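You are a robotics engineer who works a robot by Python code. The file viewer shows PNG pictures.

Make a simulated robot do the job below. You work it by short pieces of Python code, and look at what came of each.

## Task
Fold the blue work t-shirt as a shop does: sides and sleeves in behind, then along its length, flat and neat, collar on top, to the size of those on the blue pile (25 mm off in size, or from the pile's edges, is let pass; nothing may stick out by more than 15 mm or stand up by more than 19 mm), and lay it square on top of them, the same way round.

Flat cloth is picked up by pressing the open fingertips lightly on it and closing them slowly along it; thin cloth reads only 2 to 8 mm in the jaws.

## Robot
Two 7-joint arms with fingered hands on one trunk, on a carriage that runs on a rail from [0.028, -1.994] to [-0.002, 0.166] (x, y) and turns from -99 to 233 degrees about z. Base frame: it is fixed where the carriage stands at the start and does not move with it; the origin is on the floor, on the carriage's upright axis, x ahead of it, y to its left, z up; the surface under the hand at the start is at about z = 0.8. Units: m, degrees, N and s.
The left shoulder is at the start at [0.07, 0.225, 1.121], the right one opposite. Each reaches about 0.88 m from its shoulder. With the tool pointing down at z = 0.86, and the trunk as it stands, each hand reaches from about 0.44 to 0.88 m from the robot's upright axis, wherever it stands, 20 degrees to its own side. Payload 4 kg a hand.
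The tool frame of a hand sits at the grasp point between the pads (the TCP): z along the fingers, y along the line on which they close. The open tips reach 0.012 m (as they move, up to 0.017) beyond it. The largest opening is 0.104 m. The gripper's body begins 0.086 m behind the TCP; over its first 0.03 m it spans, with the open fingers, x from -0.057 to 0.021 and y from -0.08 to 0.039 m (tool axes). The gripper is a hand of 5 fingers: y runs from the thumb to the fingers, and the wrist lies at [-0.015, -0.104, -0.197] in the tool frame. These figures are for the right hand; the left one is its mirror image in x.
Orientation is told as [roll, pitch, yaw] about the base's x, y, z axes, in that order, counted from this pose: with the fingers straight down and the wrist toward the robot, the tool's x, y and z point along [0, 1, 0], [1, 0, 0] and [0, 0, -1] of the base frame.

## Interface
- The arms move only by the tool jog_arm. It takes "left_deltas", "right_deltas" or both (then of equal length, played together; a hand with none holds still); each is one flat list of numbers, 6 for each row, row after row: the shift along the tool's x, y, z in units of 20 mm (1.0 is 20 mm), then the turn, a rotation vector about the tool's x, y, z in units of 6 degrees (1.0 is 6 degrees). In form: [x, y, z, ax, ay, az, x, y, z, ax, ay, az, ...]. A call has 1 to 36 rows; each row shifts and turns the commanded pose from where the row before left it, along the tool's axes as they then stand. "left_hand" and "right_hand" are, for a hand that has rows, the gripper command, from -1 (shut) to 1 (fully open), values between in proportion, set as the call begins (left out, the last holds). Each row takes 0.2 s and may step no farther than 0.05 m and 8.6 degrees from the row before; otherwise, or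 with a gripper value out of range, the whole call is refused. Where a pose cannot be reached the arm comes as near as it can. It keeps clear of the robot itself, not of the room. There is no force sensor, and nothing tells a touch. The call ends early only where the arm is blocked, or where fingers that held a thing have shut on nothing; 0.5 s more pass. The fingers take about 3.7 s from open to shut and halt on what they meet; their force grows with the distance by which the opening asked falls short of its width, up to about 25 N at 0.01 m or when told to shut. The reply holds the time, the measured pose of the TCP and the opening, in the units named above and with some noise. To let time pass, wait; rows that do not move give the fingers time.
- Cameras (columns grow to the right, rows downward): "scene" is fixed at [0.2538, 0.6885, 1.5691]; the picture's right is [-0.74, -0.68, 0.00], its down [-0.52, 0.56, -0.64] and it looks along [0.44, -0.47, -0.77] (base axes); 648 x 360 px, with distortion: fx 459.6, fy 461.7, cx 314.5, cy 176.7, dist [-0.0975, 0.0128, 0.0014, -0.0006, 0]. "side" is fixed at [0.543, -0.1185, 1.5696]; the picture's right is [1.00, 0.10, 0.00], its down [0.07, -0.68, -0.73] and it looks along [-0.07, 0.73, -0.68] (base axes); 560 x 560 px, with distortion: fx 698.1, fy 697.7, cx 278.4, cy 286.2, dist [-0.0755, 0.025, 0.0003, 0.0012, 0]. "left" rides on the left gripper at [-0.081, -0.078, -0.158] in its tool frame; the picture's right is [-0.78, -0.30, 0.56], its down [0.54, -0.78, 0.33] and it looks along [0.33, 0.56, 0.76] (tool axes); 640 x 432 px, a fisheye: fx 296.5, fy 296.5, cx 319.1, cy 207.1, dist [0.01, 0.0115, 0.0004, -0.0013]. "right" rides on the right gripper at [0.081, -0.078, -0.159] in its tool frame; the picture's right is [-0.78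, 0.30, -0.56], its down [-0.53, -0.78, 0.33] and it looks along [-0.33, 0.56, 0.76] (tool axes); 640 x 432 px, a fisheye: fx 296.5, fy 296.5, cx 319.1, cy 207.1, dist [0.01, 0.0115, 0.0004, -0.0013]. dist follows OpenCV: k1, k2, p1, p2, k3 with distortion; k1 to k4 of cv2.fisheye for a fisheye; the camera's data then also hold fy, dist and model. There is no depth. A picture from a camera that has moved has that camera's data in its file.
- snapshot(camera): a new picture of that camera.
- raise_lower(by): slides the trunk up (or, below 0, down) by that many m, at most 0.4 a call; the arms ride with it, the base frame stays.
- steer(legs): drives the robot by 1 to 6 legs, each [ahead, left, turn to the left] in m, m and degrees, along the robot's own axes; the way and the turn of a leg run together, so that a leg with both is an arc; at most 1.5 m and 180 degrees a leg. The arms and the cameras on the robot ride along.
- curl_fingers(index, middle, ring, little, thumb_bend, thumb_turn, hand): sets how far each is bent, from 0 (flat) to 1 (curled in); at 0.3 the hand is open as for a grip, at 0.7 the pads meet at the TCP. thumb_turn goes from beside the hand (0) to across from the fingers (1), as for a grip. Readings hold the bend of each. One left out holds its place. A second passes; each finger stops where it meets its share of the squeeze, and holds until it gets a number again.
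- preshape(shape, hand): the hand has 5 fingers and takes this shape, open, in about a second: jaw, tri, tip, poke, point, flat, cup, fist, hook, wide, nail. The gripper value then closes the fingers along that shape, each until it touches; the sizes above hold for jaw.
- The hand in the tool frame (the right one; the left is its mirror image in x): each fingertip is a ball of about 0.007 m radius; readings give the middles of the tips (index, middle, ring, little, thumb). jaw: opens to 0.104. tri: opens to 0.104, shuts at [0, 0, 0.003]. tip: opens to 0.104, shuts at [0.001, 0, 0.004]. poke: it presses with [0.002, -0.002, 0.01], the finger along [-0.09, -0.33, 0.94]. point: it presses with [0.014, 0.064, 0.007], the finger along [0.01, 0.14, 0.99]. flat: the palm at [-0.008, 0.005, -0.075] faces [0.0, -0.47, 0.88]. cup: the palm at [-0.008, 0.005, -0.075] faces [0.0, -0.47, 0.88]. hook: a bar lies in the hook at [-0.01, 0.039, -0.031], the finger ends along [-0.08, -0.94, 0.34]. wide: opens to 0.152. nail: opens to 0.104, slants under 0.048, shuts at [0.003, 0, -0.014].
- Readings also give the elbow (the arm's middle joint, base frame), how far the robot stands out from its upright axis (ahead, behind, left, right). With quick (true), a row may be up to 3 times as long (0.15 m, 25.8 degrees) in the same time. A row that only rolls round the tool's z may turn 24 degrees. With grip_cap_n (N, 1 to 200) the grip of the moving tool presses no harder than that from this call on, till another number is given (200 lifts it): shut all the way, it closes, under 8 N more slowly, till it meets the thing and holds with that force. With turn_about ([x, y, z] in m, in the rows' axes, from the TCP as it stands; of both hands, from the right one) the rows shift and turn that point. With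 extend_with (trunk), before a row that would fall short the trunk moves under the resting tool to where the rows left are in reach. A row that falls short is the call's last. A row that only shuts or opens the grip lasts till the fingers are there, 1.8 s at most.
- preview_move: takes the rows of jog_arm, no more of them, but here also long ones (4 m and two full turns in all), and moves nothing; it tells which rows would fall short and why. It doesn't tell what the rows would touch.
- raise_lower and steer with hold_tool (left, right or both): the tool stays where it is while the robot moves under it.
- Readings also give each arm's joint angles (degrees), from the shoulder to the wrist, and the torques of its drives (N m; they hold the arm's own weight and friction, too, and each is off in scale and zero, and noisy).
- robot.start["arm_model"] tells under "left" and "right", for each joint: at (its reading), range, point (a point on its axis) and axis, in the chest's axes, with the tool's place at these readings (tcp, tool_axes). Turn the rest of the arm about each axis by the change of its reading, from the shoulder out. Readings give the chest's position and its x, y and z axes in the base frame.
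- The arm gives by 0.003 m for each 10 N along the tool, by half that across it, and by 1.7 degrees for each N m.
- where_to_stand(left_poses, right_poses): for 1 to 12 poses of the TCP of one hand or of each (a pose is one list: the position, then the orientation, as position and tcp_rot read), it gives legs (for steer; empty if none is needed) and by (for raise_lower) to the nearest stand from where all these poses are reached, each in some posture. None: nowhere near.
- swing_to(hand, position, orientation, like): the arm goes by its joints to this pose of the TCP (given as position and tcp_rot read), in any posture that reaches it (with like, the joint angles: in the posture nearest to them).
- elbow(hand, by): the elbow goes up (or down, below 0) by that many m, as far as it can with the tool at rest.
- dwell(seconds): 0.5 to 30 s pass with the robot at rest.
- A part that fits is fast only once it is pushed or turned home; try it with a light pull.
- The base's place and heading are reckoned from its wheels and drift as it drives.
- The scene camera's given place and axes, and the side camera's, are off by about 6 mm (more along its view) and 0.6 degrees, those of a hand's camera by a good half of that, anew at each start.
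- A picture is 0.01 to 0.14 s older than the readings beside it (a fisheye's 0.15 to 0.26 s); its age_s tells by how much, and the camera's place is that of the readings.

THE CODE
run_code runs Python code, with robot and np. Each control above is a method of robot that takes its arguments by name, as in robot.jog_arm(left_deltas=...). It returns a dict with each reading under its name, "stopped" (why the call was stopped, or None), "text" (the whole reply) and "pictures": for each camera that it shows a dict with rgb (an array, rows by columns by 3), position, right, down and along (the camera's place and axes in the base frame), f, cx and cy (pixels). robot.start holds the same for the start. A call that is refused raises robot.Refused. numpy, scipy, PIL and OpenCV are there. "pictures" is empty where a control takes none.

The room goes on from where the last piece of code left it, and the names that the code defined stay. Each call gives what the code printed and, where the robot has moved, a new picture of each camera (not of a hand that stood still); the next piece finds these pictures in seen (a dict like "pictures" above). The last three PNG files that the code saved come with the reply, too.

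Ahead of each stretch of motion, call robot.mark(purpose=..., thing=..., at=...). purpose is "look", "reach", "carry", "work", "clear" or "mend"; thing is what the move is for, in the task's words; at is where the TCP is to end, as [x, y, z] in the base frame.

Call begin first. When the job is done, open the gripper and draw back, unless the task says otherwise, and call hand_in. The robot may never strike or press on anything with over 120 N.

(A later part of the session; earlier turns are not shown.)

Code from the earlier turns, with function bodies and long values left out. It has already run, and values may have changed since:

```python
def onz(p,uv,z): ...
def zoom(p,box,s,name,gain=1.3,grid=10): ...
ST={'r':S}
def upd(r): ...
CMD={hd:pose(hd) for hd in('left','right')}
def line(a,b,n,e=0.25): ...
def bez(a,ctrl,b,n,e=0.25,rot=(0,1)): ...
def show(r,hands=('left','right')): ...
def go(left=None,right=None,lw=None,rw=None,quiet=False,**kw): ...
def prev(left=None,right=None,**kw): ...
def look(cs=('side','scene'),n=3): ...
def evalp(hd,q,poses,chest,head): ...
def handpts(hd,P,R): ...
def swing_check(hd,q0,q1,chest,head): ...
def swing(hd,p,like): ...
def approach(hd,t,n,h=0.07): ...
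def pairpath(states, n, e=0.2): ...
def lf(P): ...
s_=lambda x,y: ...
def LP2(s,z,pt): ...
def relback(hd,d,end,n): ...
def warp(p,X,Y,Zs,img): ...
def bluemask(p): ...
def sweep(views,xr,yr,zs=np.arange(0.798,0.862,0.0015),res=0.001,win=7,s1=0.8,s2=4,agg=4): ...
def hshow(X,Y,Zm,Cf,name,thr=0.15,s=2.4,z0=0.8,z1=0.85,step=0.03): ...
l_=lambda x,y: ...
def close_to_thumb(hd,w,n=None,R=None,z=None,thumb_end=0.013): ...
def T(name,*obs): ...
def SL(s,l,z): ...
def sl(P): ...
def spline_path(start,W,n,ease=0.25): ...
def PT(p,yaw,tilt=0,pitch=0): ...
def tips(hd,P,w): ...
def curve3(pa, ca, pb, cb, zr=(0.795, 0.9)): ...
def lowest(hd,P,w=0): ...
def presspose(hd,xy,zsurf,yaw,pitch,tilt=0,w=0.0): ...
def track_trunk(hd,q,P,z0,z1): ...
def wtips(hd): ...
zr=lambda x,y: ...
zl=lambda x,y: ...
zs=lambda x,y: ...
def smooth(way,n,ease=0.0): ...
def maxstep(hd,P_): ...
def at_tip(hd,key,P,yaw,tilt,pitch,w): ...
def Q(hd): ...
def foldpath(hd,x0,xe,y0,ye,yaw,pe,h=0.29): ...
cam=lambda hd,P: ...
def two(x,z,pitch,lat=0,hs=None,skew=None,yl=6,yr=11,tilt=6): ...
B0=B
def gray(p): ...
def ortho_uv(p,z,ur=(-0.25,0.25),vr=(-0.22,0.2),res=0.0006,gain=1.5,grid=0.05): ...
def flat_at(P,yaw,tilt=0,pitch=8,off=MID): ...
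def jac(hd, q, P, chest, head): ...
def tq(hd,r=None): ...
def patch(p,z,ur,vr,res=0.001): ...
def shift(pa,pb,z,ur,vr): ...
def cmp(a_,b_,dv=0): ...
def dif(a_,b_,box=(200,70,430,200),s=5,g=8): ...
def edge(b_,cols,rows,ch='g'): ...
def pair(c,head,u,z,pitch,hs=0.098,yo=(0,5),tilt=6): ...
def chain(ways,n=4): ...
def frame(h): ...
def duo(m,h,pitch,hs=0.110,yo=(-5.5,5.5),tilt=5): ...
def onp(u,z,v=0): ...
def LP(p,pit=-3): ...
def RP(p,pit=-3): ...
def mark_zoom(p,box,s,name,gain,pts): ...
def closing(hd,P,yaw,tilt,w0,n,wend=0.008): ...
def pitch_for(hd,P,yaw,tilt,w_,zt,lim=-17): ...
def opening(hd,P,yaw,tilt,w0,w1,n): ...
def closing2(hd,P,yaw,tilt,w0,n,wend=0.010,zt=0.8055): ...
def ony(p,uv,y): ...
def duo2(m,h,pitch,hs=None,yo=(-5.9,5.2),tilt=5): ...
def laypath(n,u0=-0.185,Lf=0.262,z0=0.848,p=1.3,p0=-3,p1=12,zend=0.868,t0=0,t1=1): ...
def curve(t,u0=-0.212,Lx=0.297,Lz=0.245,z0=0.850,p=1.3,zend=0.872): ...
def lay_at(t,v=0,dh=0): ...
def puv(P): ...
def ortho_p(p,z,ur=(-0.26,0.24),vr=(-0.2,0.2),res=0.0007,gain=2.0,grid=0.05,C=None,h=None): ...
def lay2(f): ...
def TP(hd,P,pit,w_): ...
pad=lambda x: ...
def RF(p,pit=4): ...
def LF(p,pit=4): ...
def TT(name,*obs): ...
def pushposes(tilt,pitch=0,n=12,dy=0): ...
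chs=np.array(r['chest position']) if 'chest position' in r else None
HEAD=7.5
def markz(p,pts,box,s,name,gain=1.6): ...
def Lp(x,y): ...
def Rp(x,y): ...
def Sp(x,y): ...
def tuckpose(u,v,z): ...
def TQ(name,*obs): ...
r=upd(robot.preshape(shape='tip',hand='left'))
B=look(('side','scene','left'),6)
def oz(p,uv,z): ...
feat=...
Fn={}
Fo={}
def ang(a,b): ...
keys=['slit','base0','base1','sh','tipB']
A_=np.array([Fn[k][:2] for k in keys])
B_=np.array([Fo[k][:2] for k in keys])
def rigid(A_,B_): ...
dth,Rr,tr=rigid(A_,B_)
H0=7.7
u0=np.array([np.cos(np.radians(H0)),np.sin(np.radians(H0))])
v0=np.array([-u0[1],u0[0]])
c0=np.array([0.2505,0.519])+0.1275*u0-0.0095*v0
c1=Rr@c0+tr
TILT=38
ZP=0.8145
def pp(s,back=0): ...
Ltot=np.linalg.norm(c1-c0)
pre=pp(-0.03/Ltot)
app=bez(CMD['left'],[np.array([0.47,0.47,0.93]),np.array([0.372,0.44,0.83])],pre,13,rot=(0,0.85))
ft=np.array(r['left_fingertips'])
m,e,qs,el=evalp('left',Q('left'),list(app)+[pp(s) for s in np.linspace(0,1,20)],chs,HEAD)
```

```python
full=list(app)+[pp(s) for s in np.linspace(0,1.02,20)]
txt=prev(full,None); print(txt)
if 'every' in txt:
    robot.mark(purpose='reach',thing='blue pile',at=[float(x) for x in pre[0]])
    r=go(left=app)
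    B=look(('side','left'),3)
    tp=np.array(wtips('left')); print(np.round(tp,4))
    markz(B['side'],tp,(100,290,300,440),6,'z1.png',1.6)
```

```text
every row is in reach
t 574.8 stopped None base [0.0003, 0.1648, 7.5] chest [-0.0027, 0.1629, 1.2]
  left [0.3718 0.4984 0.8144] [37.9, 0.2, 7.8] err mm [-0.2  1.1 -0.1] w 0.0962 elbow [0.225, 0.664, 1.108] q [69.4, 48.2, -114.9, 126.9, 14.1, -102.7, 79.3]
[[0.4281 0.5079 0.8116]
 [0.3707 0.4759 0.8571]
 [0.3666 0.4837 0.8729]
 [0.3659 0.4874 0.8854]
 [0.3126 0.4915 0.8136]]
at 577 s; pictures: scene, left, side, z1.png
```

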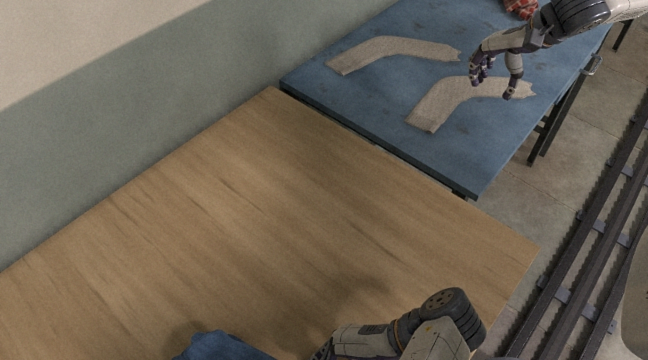

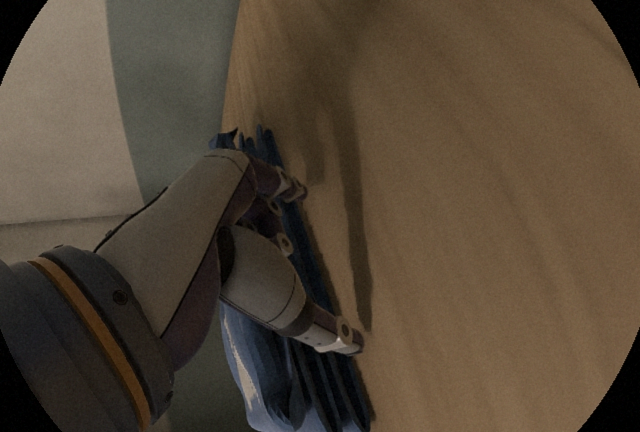

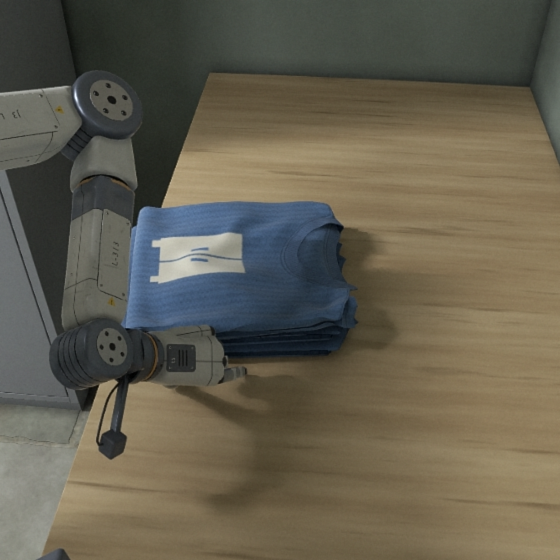

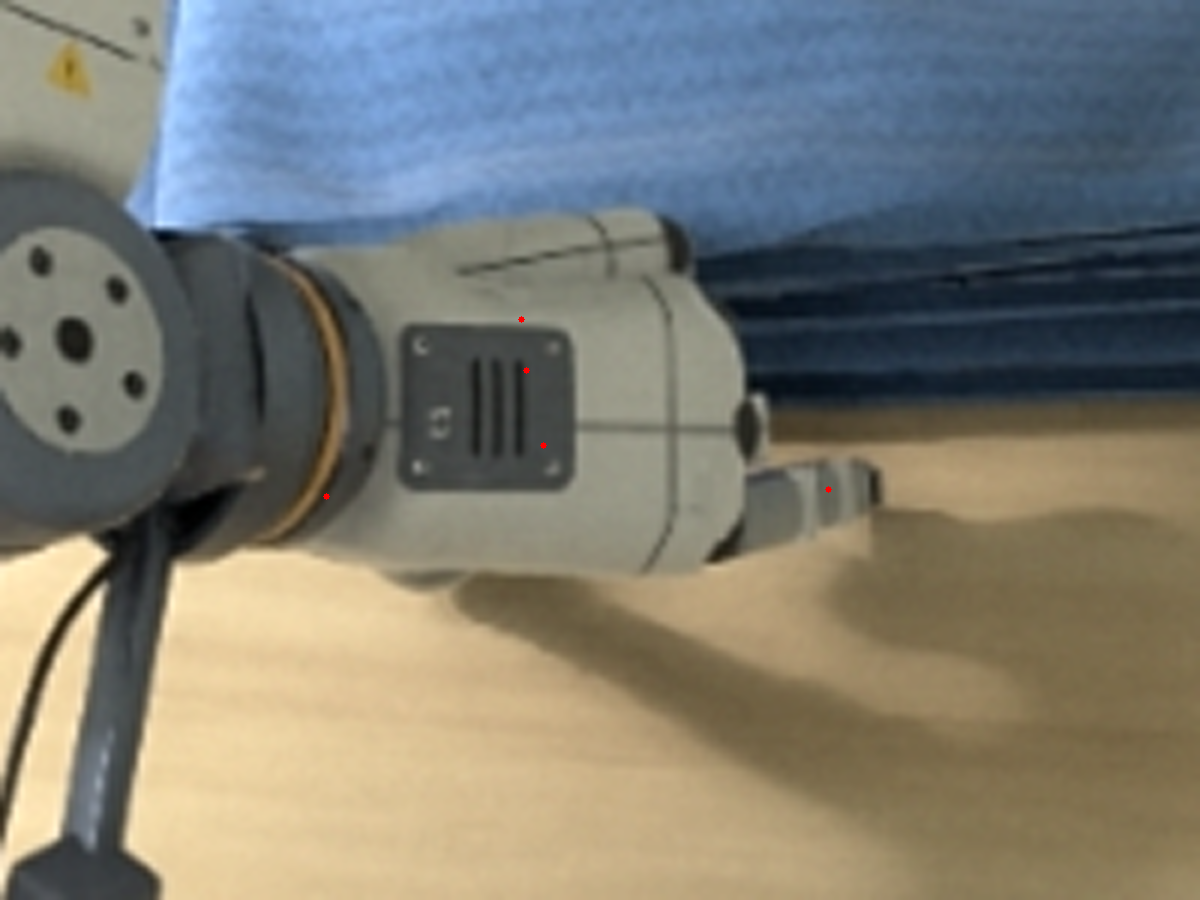

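```python
Bp0=B
s_a=-0.03/Ltot; s_b=0.08/Ltot
ss=s_a+(s_b-s_a)*np.array([0.08,0.17,0.26,0.35,0.45,0.56,0.68,0.8,0.91,0.97,1.0])
robot.mark(purpose='work',thing='blue pile',at=[float(x) for x in pp(1)[0]])
r=go(left=[pp(s) for s in ss])
B=look(('side','left'),3)
tp=np.array(wtips('left')); print(np.round(tp,4))
def predF(s):
    th=np.radians(dth*s); R_=np.array([[np.cos(th),-np.sin(th)],[np.sin(th),np.cos(th)]])
    c=c0*(1-s)+c1*s
    return {k:np.r_[R_@(P[:2]-c0)+c,P[2]] for k,P in Fn.items()}
markz(B['side'],list(predF(s_b).values()),(120,160,400,350),4,'z1.png',1.6)
zoom(B['left'],(200,110,400,430),4,'z2.png',gain=2.8)
```

```text
t 580.5 stopped None base [0.0002, 0.1648, 7.5] chest [-0.003, 0.1623, 1.2005]
  left [0.3944 0.6049 0.8158] [37.9, 0.3, 7.9] err mm [-0.1 -0.1  1.3] w 0.0949 elbow [0.1549, 0.71, 1.148] q [74.9, 63.6, -117.3, 121.3, 11.7, -83.3, 70.8]
[[0.4511 0.6142 0.8128]
 [0.3934 0.5824 0.8586]
 [0.3893 0.5902 0.8744]
 [0.3886 0.5939 0.8868]
 [0.3372 0.5975 0.8155]]
at 583 s; pictures: scene, left, side, z1.png, z2.png
```

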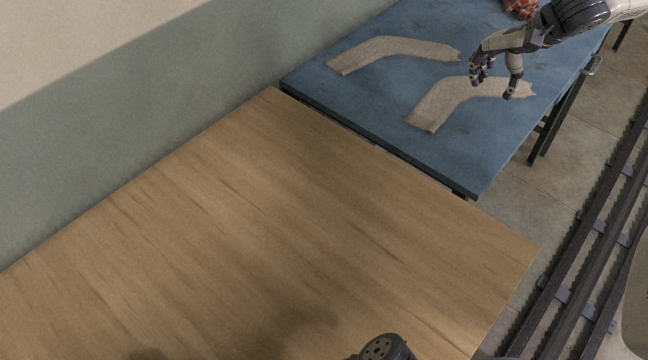

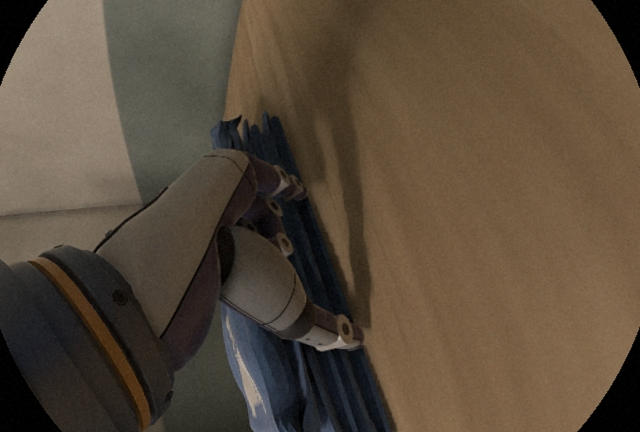

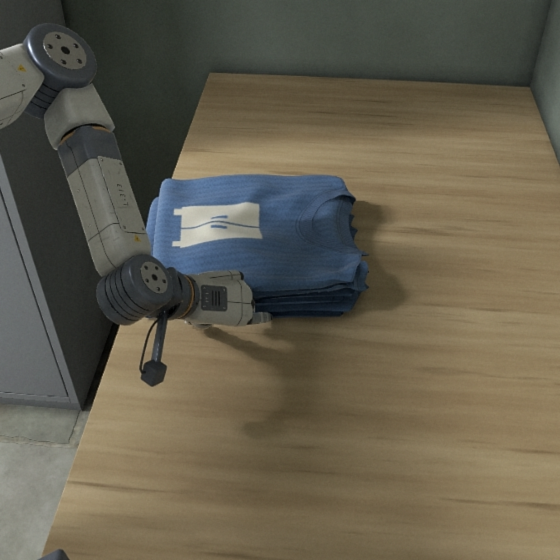

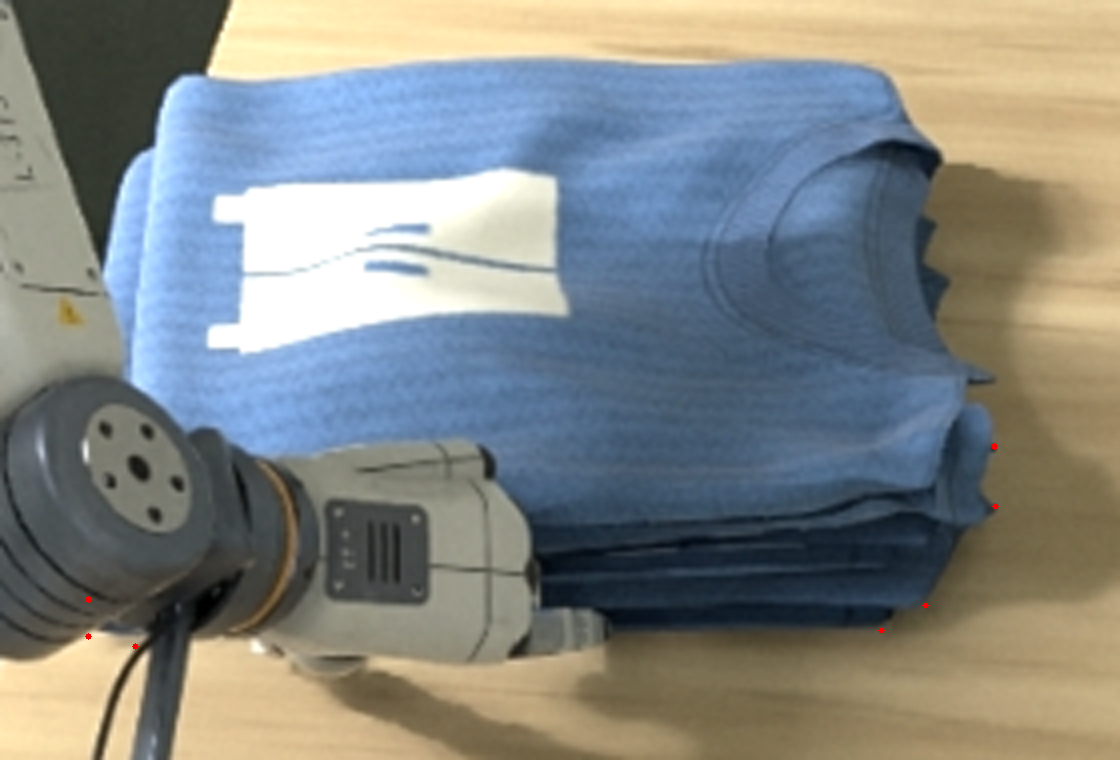

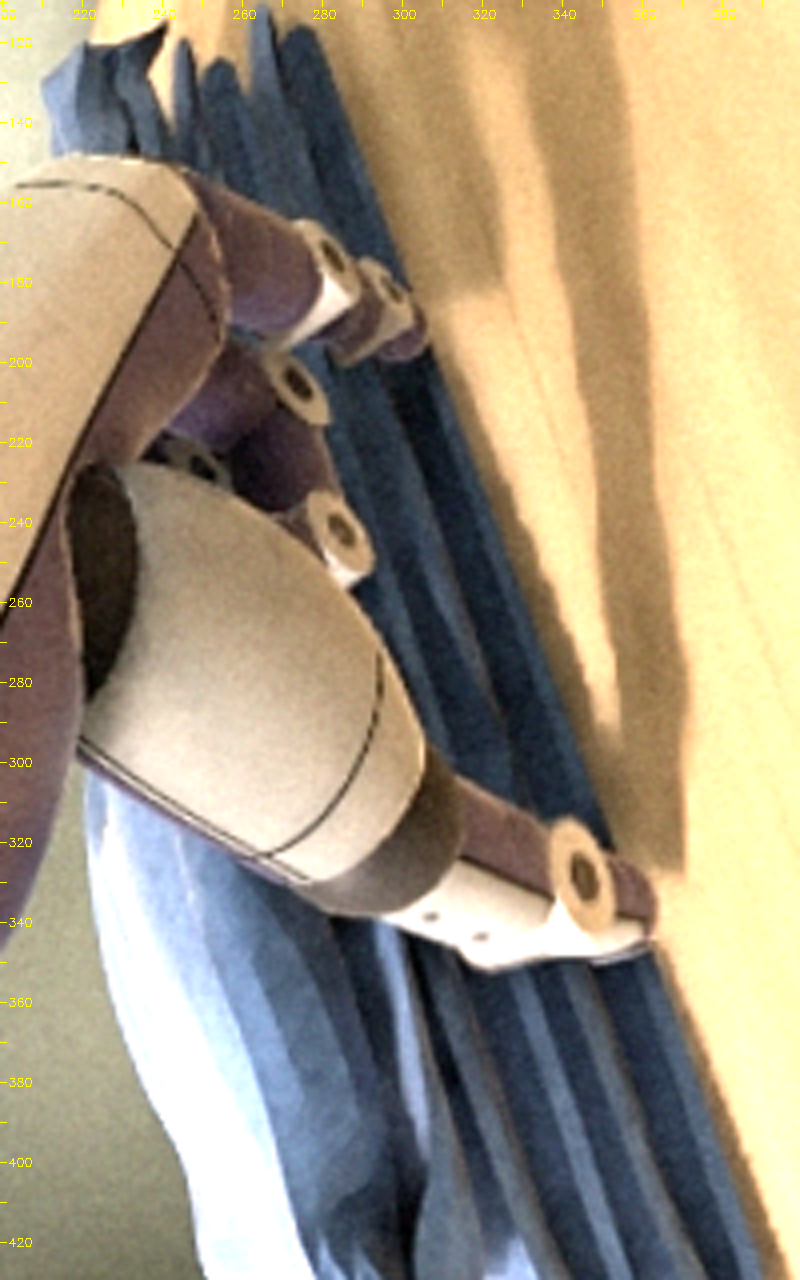

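```python
zoom(Bp0['side'],(110,190,370,350),5,'z1.png',gain=1.4)
shirt={'ctipR':((357.5,288.5),0.845),'ctipL':((343.5,226.5),0.85),'prNE':((242.3,233.5),0.862),'prSE':((245,273),0.862),'prNW':((152,240),0.862),'prSW':((150.5,282),0.862),'hem':((353.8,327.2),0.835)}
for k,(uv,z) in shirt.items(): Fn['s_'+k]=oz(Bp0['side'],uv,z)
markz(Bp0['side'],list(Fn.values()),(110,190,370,370),5,'z1.png',1.4)
markz(B['side'],list(predF(s_b).values()),(130,160,390,340),5,'z2.png',1.4)
```

```text
at 583 s; pictures: z1.png, z2.png
```

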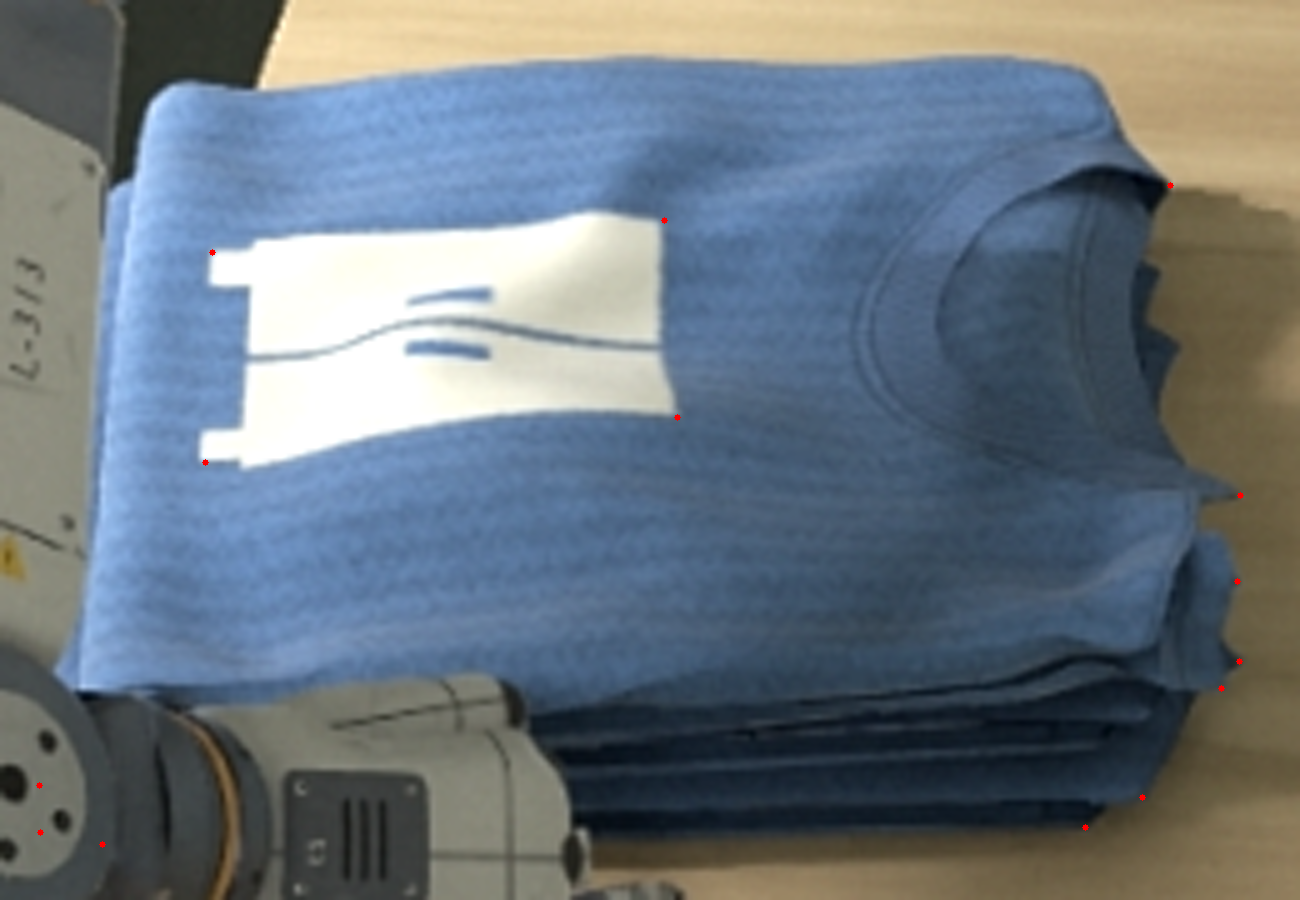

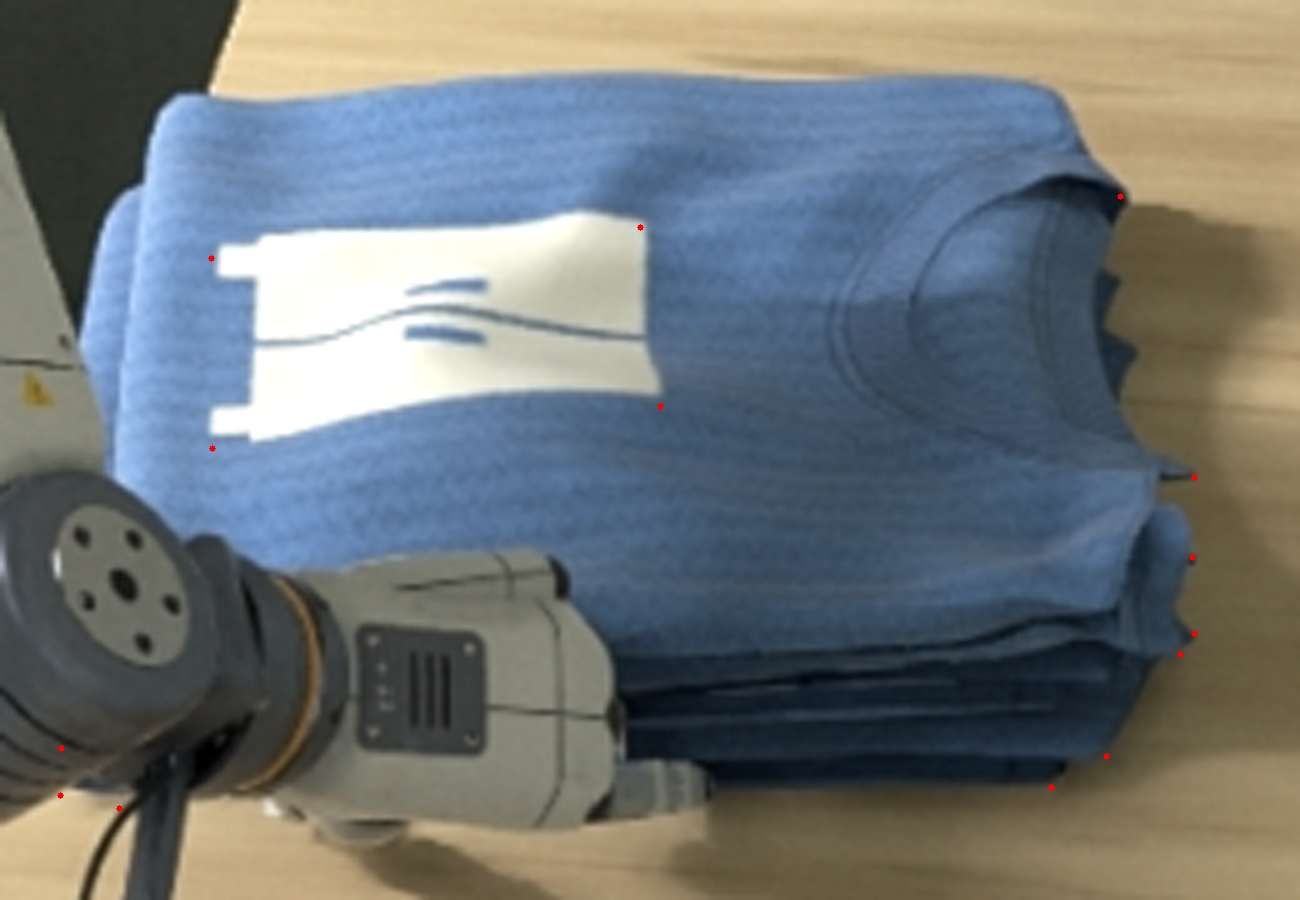

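```python
def pp2(s,dh):
    c=c0*(1-s)+c1*s
    return PT(np.array([c[0],c[1],ZP-0.001]),H0+dth*np.clip(s,0,1)+dh,TILT,0)
s_c=1-0.03/Ltot
n=22
w_=np.minimum(1,np.minimum((np.arange(n)+1)/5,(n-np.arange(n))/5)); f_=np.cumsum(w_)/w_.sum()
path=[pp2(s_b+(s_c-s_b)*f,1.0*f) for f in f_]
txt=prev(path,None); print(txt,maxstep('left',path))
if 'every' in txt:
    robot.mark(purpose='work',thing='blue pile',at=[float(x) for x in pp(1)[0]])
    r=go(left=path)
    B=look(('side','left'),4)
    tp=np.array(wtips('left')); print(np.round(tp,4))
    markz(B['side'],list(predF(s_c).values()),(195,70,425,210),6,'z1.png',1.5)
    zoom(B['left'],(200,110,400,430),4,'z2.png',gain=2.8)
```

```text
every row is in reach (np.float64(0.021096869724817086), np.float64(0.14974957747731962))
t 589.9 stopped None base [0.0003, 0.1648, 7.5] chest [-0.0026, 0.1628, 1.2]
  left [0.4716 0.9775 0.8132] [38.0, 0.0, 10.7] err mm [-0.8  0.9 -0.3] w 0.0889 elbow [0.161, 0.709, 1.153] q [77.6, 62.7, -121.3, 49.0, 46.6, -18.0, 30.6]
[[0.5278 0.9896 0.8105]
 [0.4715 0.9549 0.8559]
 [0.4669 0.9624 0.8717]
 [0.466  0.966  0.8841]
 [0.418  0.9679 0.8099]]
at 593 s; pictures: scene, left, side, z1.png, z2.png
```

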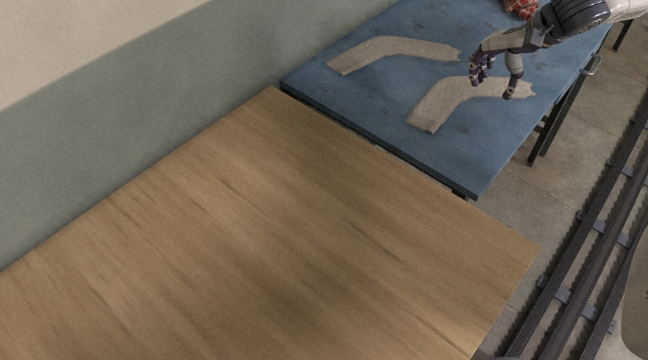

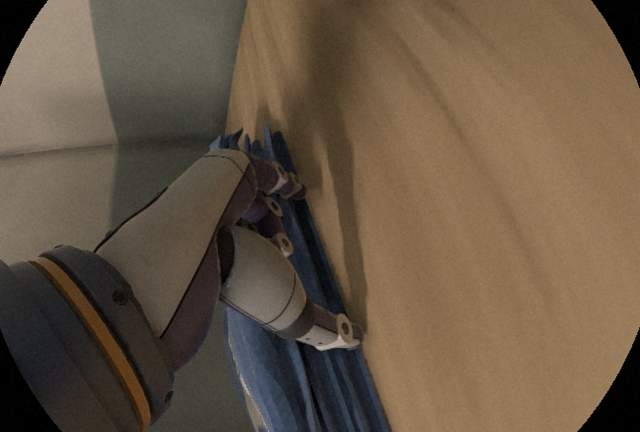

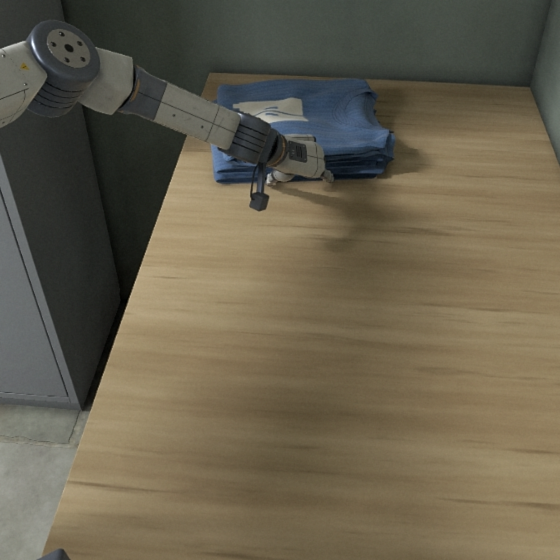

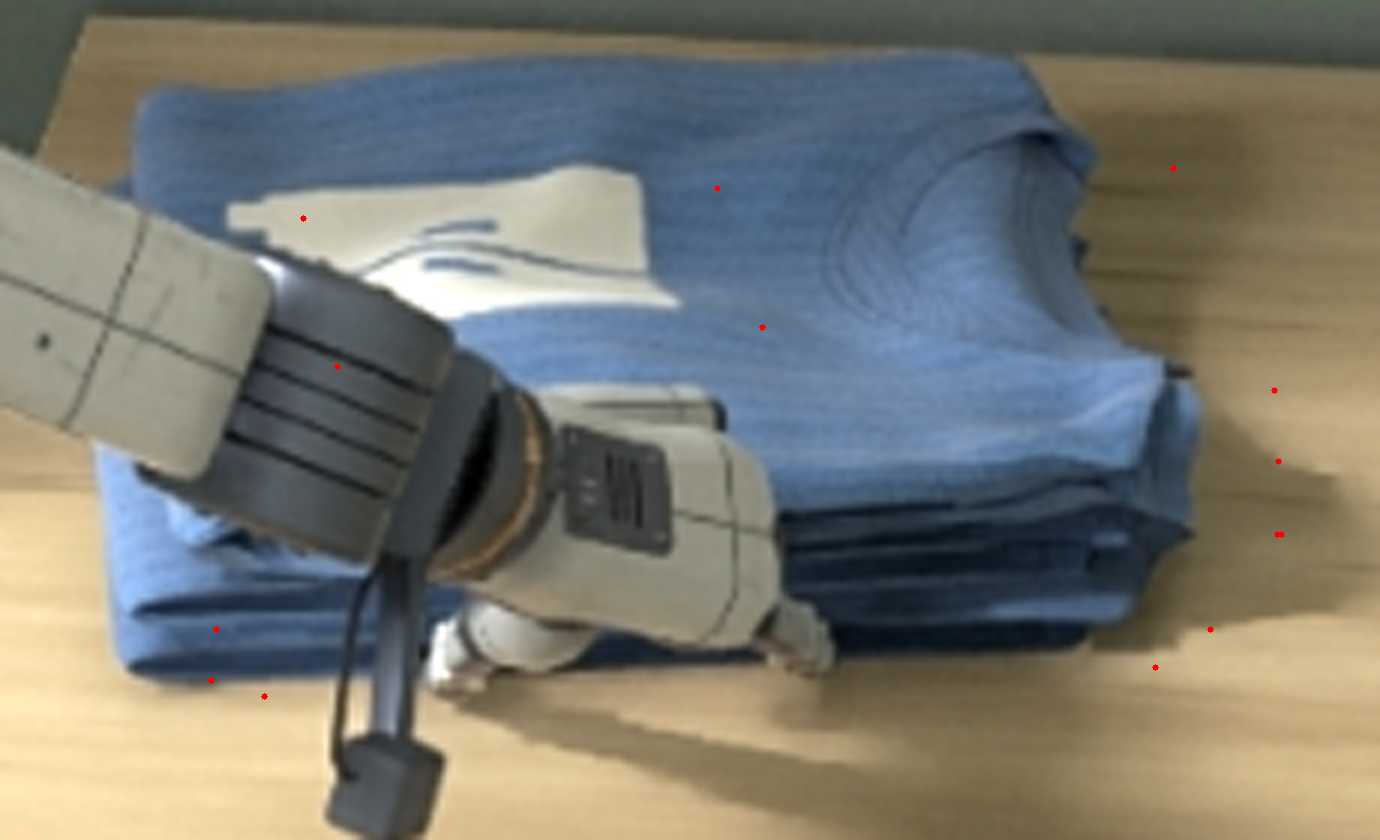

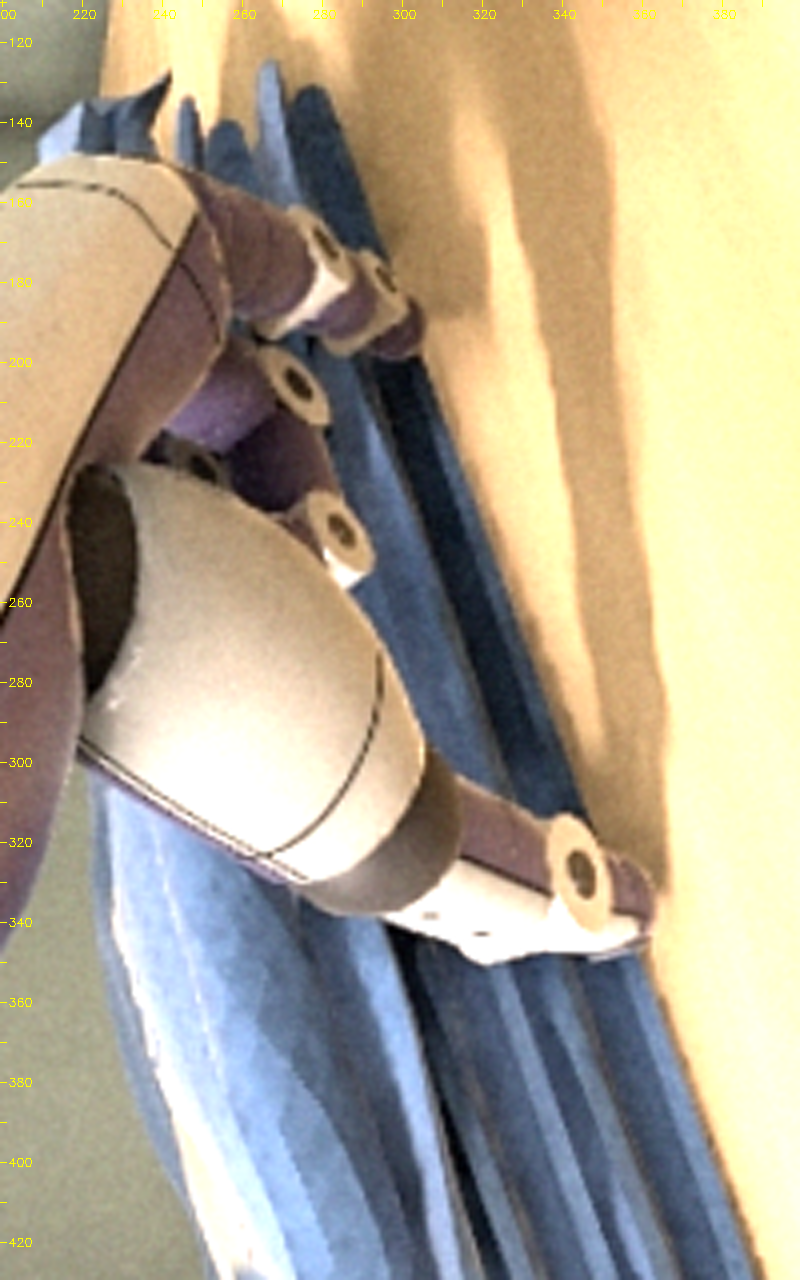

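```python
B=look(('side',),8)
zoom(B['side'],(200,145,280,190),14,'z1.png',gain=2.0)
zoom(B['side'],(335,120,415,190),12,'z2.png',gain=2.0)
a=np.clip(B0['side']['rgb'].astype(float)*2.0,0,255).astype(np.uint8)
zoom(B0['side'],(350,115,430,185),12,'z3.png',gain=2.0)
```

```text
at 597 s; pictures: z1.png, z2.png, z3.png
```

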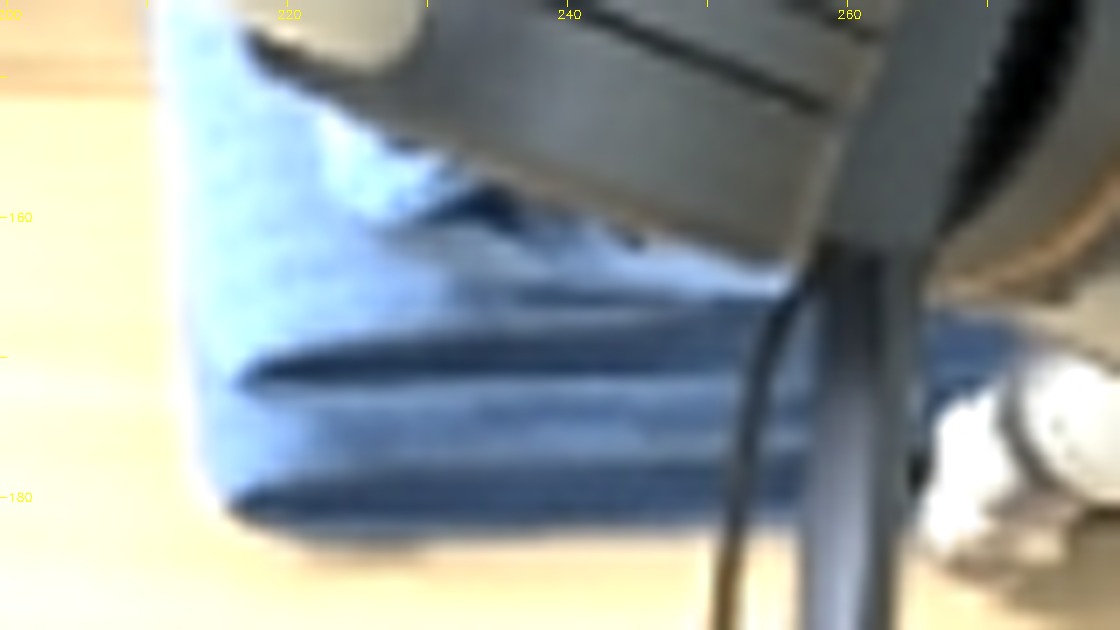

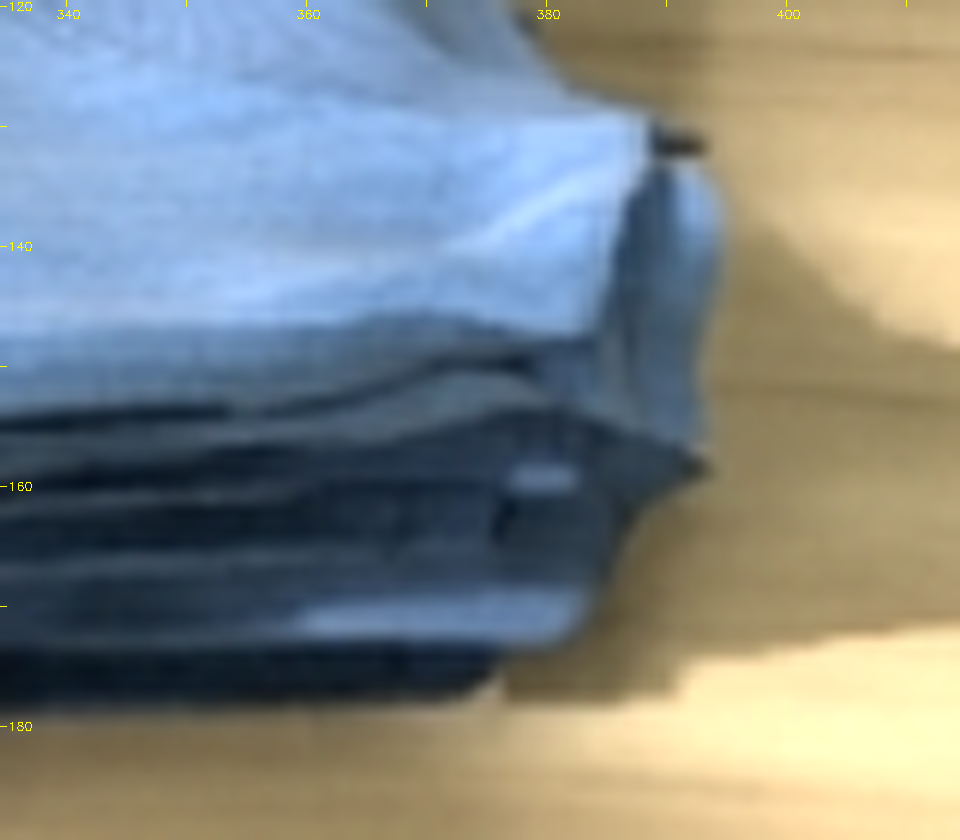

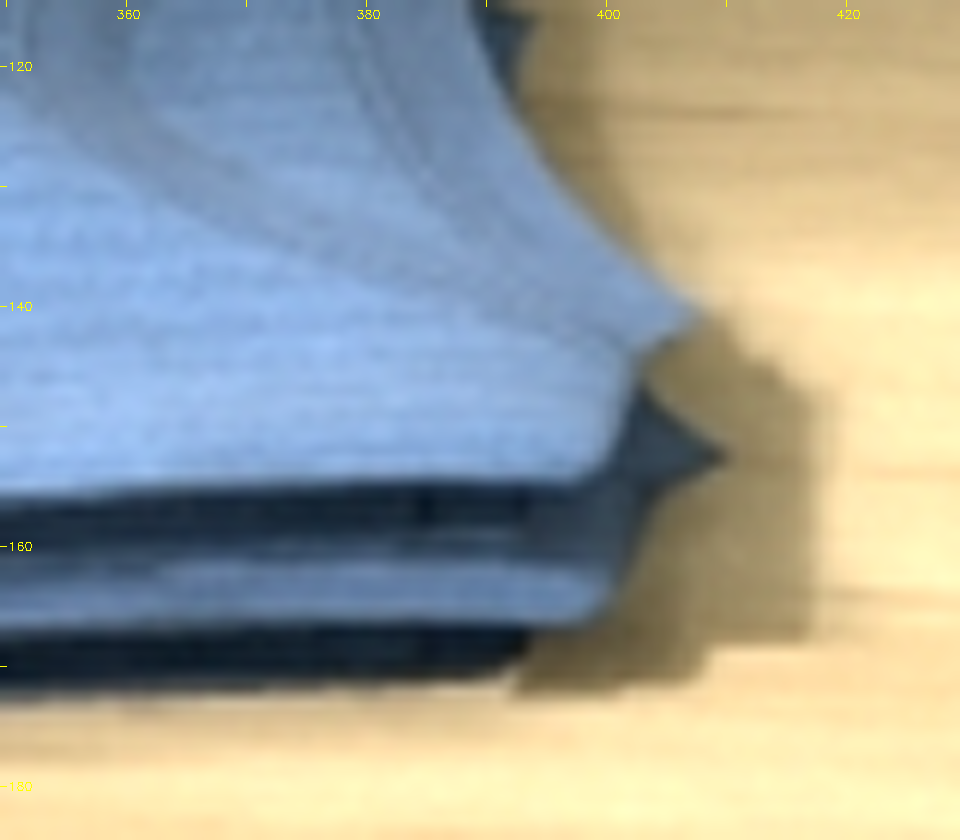

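```python
now={'slit':((215.8,181.0),0.808),'base0':((223.5,183.6),0.7995),'base1':((374.5,177.3),0.7995),'sh':((382,172),0.816),'tipB':((393.8,158.5),0.816),'slitT':((216.5,171.7),0.826)}
F2={k:oz(B['side'],uv,z) for k,(uv,z) in now.items()}
Hh=10.2; uu=np.array([np.cos(np.radians(Hh)),np.sin(np.radians(Hh))]); vv=np.array([-uu[1],uu[0]])
for k in F2:
    d=(Fo[k]-F2[k])[:2]; print(k,np.round(F2[k],4),np.round(d,4),'u,v',round(d@uu,4),round(d@vv,4))
print(rigid(np.array([F2[k][:2] for k in keys]),np.array([Fo[k][:2] for k in keys]))[0])
# fold-end nudge, reach test
N0=Fo['slit'][:2]-0.002*uu
for tilt in [-15,-25,-35]:
  for pitch in [0]:
    for vc in [0.10,0.115]:
        ps=[]
        for du in np.linspace(-0.07,-0.009,5):
            c=N0+vc*vv+du*uu
            ps.append(PT(np.array([c[0],c[1],0.8135]),Hh+90,tilt,pitch))
        up=PT(CMD['left'][0]+np.array([-0.02,-0.03,0.05]),20,30,0)
        m,e,qs,el=evalp('left',Q('left'),list(line(CMD['left'],up,3))+list(line(up,ps[0],12))+ps,chs,HEAD)
        print(tilt,vc,round(m,1),round(e,4),np.round(qs[-1]),np.round(ps[-1][0],3),np.round(ps[-1][1][:,2],2))
```

```text
slit [0.3188 0.9687 0.808 ] [0.0339 0.0256] u,v 0.0379 0.0191
base0 [0.3323 0.9738 0.7995] [0.0341 0.0249] u,v 0.0379 0.0185
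base1 [0.6191 1.0266 0.7995] [0.0342 0.0266] u,v 0.0384 0.0201
sh [0.6319 1.0217 0.816 ] [0.0327 0.0271] u,v 0.037 0.0209
tipB [0.6554 1.072  0.816 ] [0.0319 0.0261] u,v 0.036 0.0201
slitT [0.3203 0.9734 0.826 ] [0.033  0.0212] u,v 0.0363 0.015
0.28942017712544577
-15 0.1 25.8 0.0001 [  59.   60. -104.    9.  109.  -33.   55.] [0.324 1.091 0.814] [ 0.25  0.05 -0.97]
-15 0.115 20.6 0.1219 [  68.   77. -126.   44.  103.  -22.   79.] [0.322 1.105 0.814] [ 0.25  0.05 -0.97]
-25 0.1 25.8 0.0 [  62.   70. -111.   28.  105.  -20.   71.] [0.324 1.091 0.814] [ 0.42  0.07 -0.91]
-25 0.115 25.8 0.0042 [ 53.  59. -96.   2. 127. -27.  40.] [0.322 1.105 0.814] [ 0.42  0.07 -0.91]
-35 0.1 0.0 0.1269 [  85.   70. -147.   38.   47.    4.  164.] [0.324 1.091 0.814] [ 0.56  0.1  -0.82]
-35 0.115 24.5 0.0 [ 46.  68. -84.  21. 121. -14.  48.] [0.322 1.105 0.814] [ 0.56  0.1  -0.82]
at 597 s; pictures: none, as the robot has not moved
```

```python
Pc=CMD['left']
d1=0.019*vv+0.005*uu
pe=PT(Pc[0]+np.r_[d1,0],H0+dth+1.0+0.1,TILT,0)
seg1=line(Pc,pe,4)
N1=F2['slit'][:2]+d1-0.002*uu      # near corner of the fold end after the stroke
def pf(du,z=0.8135,vc=0.10):
    c=N1+vc*vv+du*uu
    return PT(np.array([c[0],c[1],z]),Hh+90,-25,0)
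way=[pe,
     PT(pe[0]+np.r_[-0.02*vv,0.012],11,38,0),
     PT(pe[0]+np.r_[-0.035*vv-0.04*uu,0.06],22,28,0),
     PT(np.array([0.345,0.965,0.91]),55,0,0),
     PT(np.array([0.275,1.03,0.895]),88,-20,0),
     pf(-0.045,0.85),
     pf(-0.035)]
rnd=smooth(way,20,0.2)
print(len(rnd),maxstep.__call__('left',list(seg1)+list(rnd)))
ft=np.array(ST['r']['left_fingertips'])
def rel(p): d=p[:2]-N1; return np.round([d@uu,d@vv,p[2]],3)
for P in rnd:
    w=[P[0]+P[1]@f for f in ft]
    print('idx',rel(w[0]),'th',rel(w[4]),'mid',rel(w[1]),'cam',rel(P[0]+P[1]@np.array([-0.081,-0.078,-0.158])))
push2=[pf(du) for du in np.linspace(-0.035,0.030,7)[1:]]
print(prev(list(seg1)+list(rnd)+push2,None))
for uv in [(80,408),(120,300)]: print(oz(B['side'],uv,0.0))
```

```text
20 (np.float64(0.03854139370691799), np.float64(15.446621303331142))
idx [ 0.213 -0.02   0.808] th [ 0.101 -0.023  0.807] mid [ 0.152 -0.045  0.853] cam [ 0.08  -0.185  0.885]
idx [ 0.214 -0.025  0.809] th [ 0.102 -0.028  0.809] mid [ 0.153 -0.05   0.855] cam [ 0.081 -0.19   0.887]
idx [ 0.214 -0.031  0.815] th [ 0.102 -0.033  0.814] mid [ 0.153 -0.055  0.86 ] cam [ 0.081 -0.195  0.892]
idx [ 0.212 -0.037  0.824] th [ 0.1   -0.04   0.823] mid [ 0.15  -0.062  0.869] cam [ 0.079 -0.202  0.901]
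idx [ 0.206 -0.041  0.836] th [ 0.094 -0.05   0.835] mid [ 0.146 -0.066  0.882] cam [ 0.082 -0.208  0.922]
idx [ 0.194 -0.043  0.851] th [ 0.083 -0.059  0.85 ] mid [ 0.135 -0.07   0.899] cam [ 0.08  -0.213  0.945]
idx [ 0.175 -0.042  0.868] th [ 0.065 -0.065  0.867] mid [ 0.117 -0.07   0.916] cam [ 0.07  -0.213  0.971]
idx [ 0.144 -0.031  0.886] th [ 0.04  -0.073  0.883] mid [ 0.088 -0.062  0.935] cam [ 0.061 -0.203  1.006]
idx [ 0.104 -0.013  0.9  ] th [ 0.011 -0.074  0.897] mid [ 0.051 -0.047  0.95 ] cam [ 0.045 -0.179  1.041]
idx [0.063 0.013 0.907] th [-0.015 -0.067  0.907] mid [ 0.013 -0.024  0.957] cam [ 0.024 -0.14   1.068]
idx [0.027 0.045 0.909] th [-0.033 -0.049  0.906] mid [-0.02   0.001  0.956] cam [ 1.000e-03 -1.040e-01  1.075e+00]
idx [-0.002  0.079  0.902] th [-0.042 -0.025  0.901] mid [-0.045  0.029  0.948] cam [-0.018 -0.064  1.076]
idx [-0.024  0.109  0.89 ] th [-0.045 -0.001  0.891] mid [-0.062  0.054  0.934] cam [-0.032 -0.028  1.069]
idx [-0.034  0.131  0.877] th [-0.048  0.02   0.877] mid [-0.069  0.073  0.92 ] cam [-0.038 -0.006  1.056]
idx [-0.04   0.147  0.862] th [-0.047  0.035  0.863] mid [-0.073  0.087  0.905] cam [-0.039  0.01   1.042]
idx [-0.043  0.157  0.848] th [-0.043  0.045  0.849] mid [-0.073  0.095  0.89 ] cam [-0.038  0.021  1.028]
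idx [-0.041  0.163  0.836] th [-0.04   0.051  0.836] mid [-0.071  0.101  0.878] cam [-0.036  0.027  1.016]
idx [-0.039  0.164  0.825] th [-0.038  0.052  0.826] mid [-0.068  0.102  0.867] cam [-0.034  0.029  1.005]
idx [-0.036  0.163  0.817] th [-0.035  0.051  0.817] mid [-0.065  0.101  0.859] cam [-0.031  0.027  0.997]
idx [-0.033  0.157  0.811] th [-0.032  0.045  0.812] mid [-0.063  0.096  0.853] cam [-0.028  0.022  0.991]
every row is in reach
[-0.11630352  0.99741849  0.        ]
[-0.11905026  1.43049528  0.        ]
at 599 s; pictures: scene, side
```

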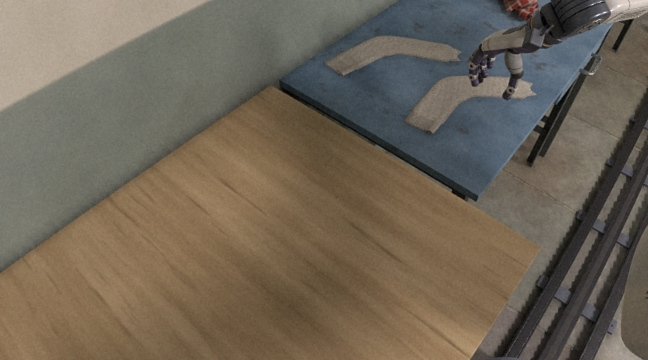

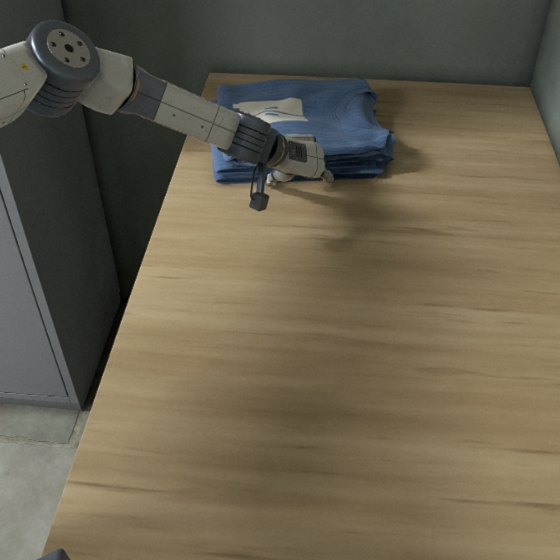

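```python
b0=PT(pe[0]+np.r_[-0.012*vv,0.003],H0+dth+1.1,TILT,0)
arc=bez(b0,[b0[0]+np.r_[-0.05*vv-0.03*uu,0.10],np.r_[N1+0.0*vv-0.09*uu,0.95]],pf(-0.035),20,e=0.15,rot=(0.05,0.9))
rnd=[b0]+list(arc)
print(maxstep('left',list(seg1)+rnd))
for P in rnd:
    w=[P[0]+P[1]@f for f in ft]
    print('idx',rel(w[0]),'th',rel(w[4]),'mid',rel(w[1]))
print(prev(list(seg1)+rnd+push2,None))
robot.mark(purpose='work',thing='blue pile',at=[float(x) for x in pe[0]])
r=go(left=seg1)
B=look(('side',),6)
markz(B['side'],[np.r_[F2[k][:2]+d1,F2[k][2]] for k in F2],(195,70,425,210),6,'z1.png',1.7)
```

```text
(np.float64(0.020096403977477067), np.float64(6.987755437365969))
idx [ 0.212 -0.029  0.814] th [ 0.1   -0.032  0.813] mid [ 0.151 -0.054  0.859]
idx [ 0.21  -0.032  0.819] th [ 0.098 -0.034  0.818] mid [ 0.149 -0.056  0.864]
idx [ 0.206 -0.036  0.829] th [ 0.094 -0.039  0.829] mid [ 0.144 -0.061  0.875]
idx [ 0.195 -0.036  0.848] th [ 0.084 -0.049  0.841] mid [ 0.134 -0.064  0.891]
idx [ 0.181 -0.034  0.865] th [ 0.072 -0.057  0.853] mid [ 0.119 -0.064  0.907]
idx [ 0.163 -0.028  0.88 ] th [ 0.058 -0.062  0.864] mid [ 0.103 -0.063  0.92 ]
idx [ 0.144 -0.021  0.892] th [ 0.043 -0.066  0.872] mid [ 0.084 -0.059  0.93 ]
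idx [ 0.123 -0.012  0.902] th [ 0.028 -0.067  0.879] mid [ 0.065 -0.053  0.939]
idx [ 0.102 -0.001  0.908] th [ 0.013 -0.065  0.884] mid [ 0.045 -0.045  0.945]
idx [0.08  0.011 0.913] th [-0.001 -0.062  0.887] mid [ 0.025 -0.036  0.949]
idx [0.058 0.025 0.914] th [-0.014 -0.057  0.889] mid [ 0.006 -0.025  0.95 ]
idx [0.036 0.04  0.913] th [-0.026 -0.05   0.888] mid [-0.013 -0.013  0.948]
idx [0.016 0.055 0.908] th [-0.037 -0.041  0.885] mid [-0.03   0.     0.944]
idx [-0.002  0.072  0.9  ] th [-0.044 -0.03   0.88 ] mid [-0.045  0.015  0.936]
idx [-0.017  0.089  0.888] th [-0.049 -0.017  0.872] mid [-0.057  0.03   0.925]
idx [-0.029  0.105  0.874] th [-0.05  -0.004  0.863] mid [-0.065  0.045  0.912]
idx [-0.036  0.121  0.858] th [-0.047  0.009  0.852] mid [-0.07   0.06   0.897]
idx [-0.041  0.135  0.84 ] th [-0.041  0.023  0.84 ] mid [-0.071  0.073  0.881]
idx [-0.038  0.147  0.825] th [-0.037  0.035  0.826] mid [-0.068  0.085  0.867]
idx [-0.035  0.154  0.815] th [-0.034  0.042  0.816] mid [-0.065  0.092  0.857]
idx [-0.033  0.157  0.811] th [-0.032  0.045  0.812] mid [-0.063  0.096  0.853]
every row is in reach
t 602.8 stopped None base [0.0003, 0.1648, 7.5] chest [-0.0027, 0.1626, 1.1997]
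  left [0.4732 0.9966 0.8135] [37.9, 0.1, 11.1] err mm [-0.7  0.4  0. ] w 0.0874 elbow [0.174, 0.702, 1.143] q [75.5, 59.9, -121.1, 40.8, 61.3, -14.6, 17.4]
at 605 s; pictures: scene, left, side, z1.png
```

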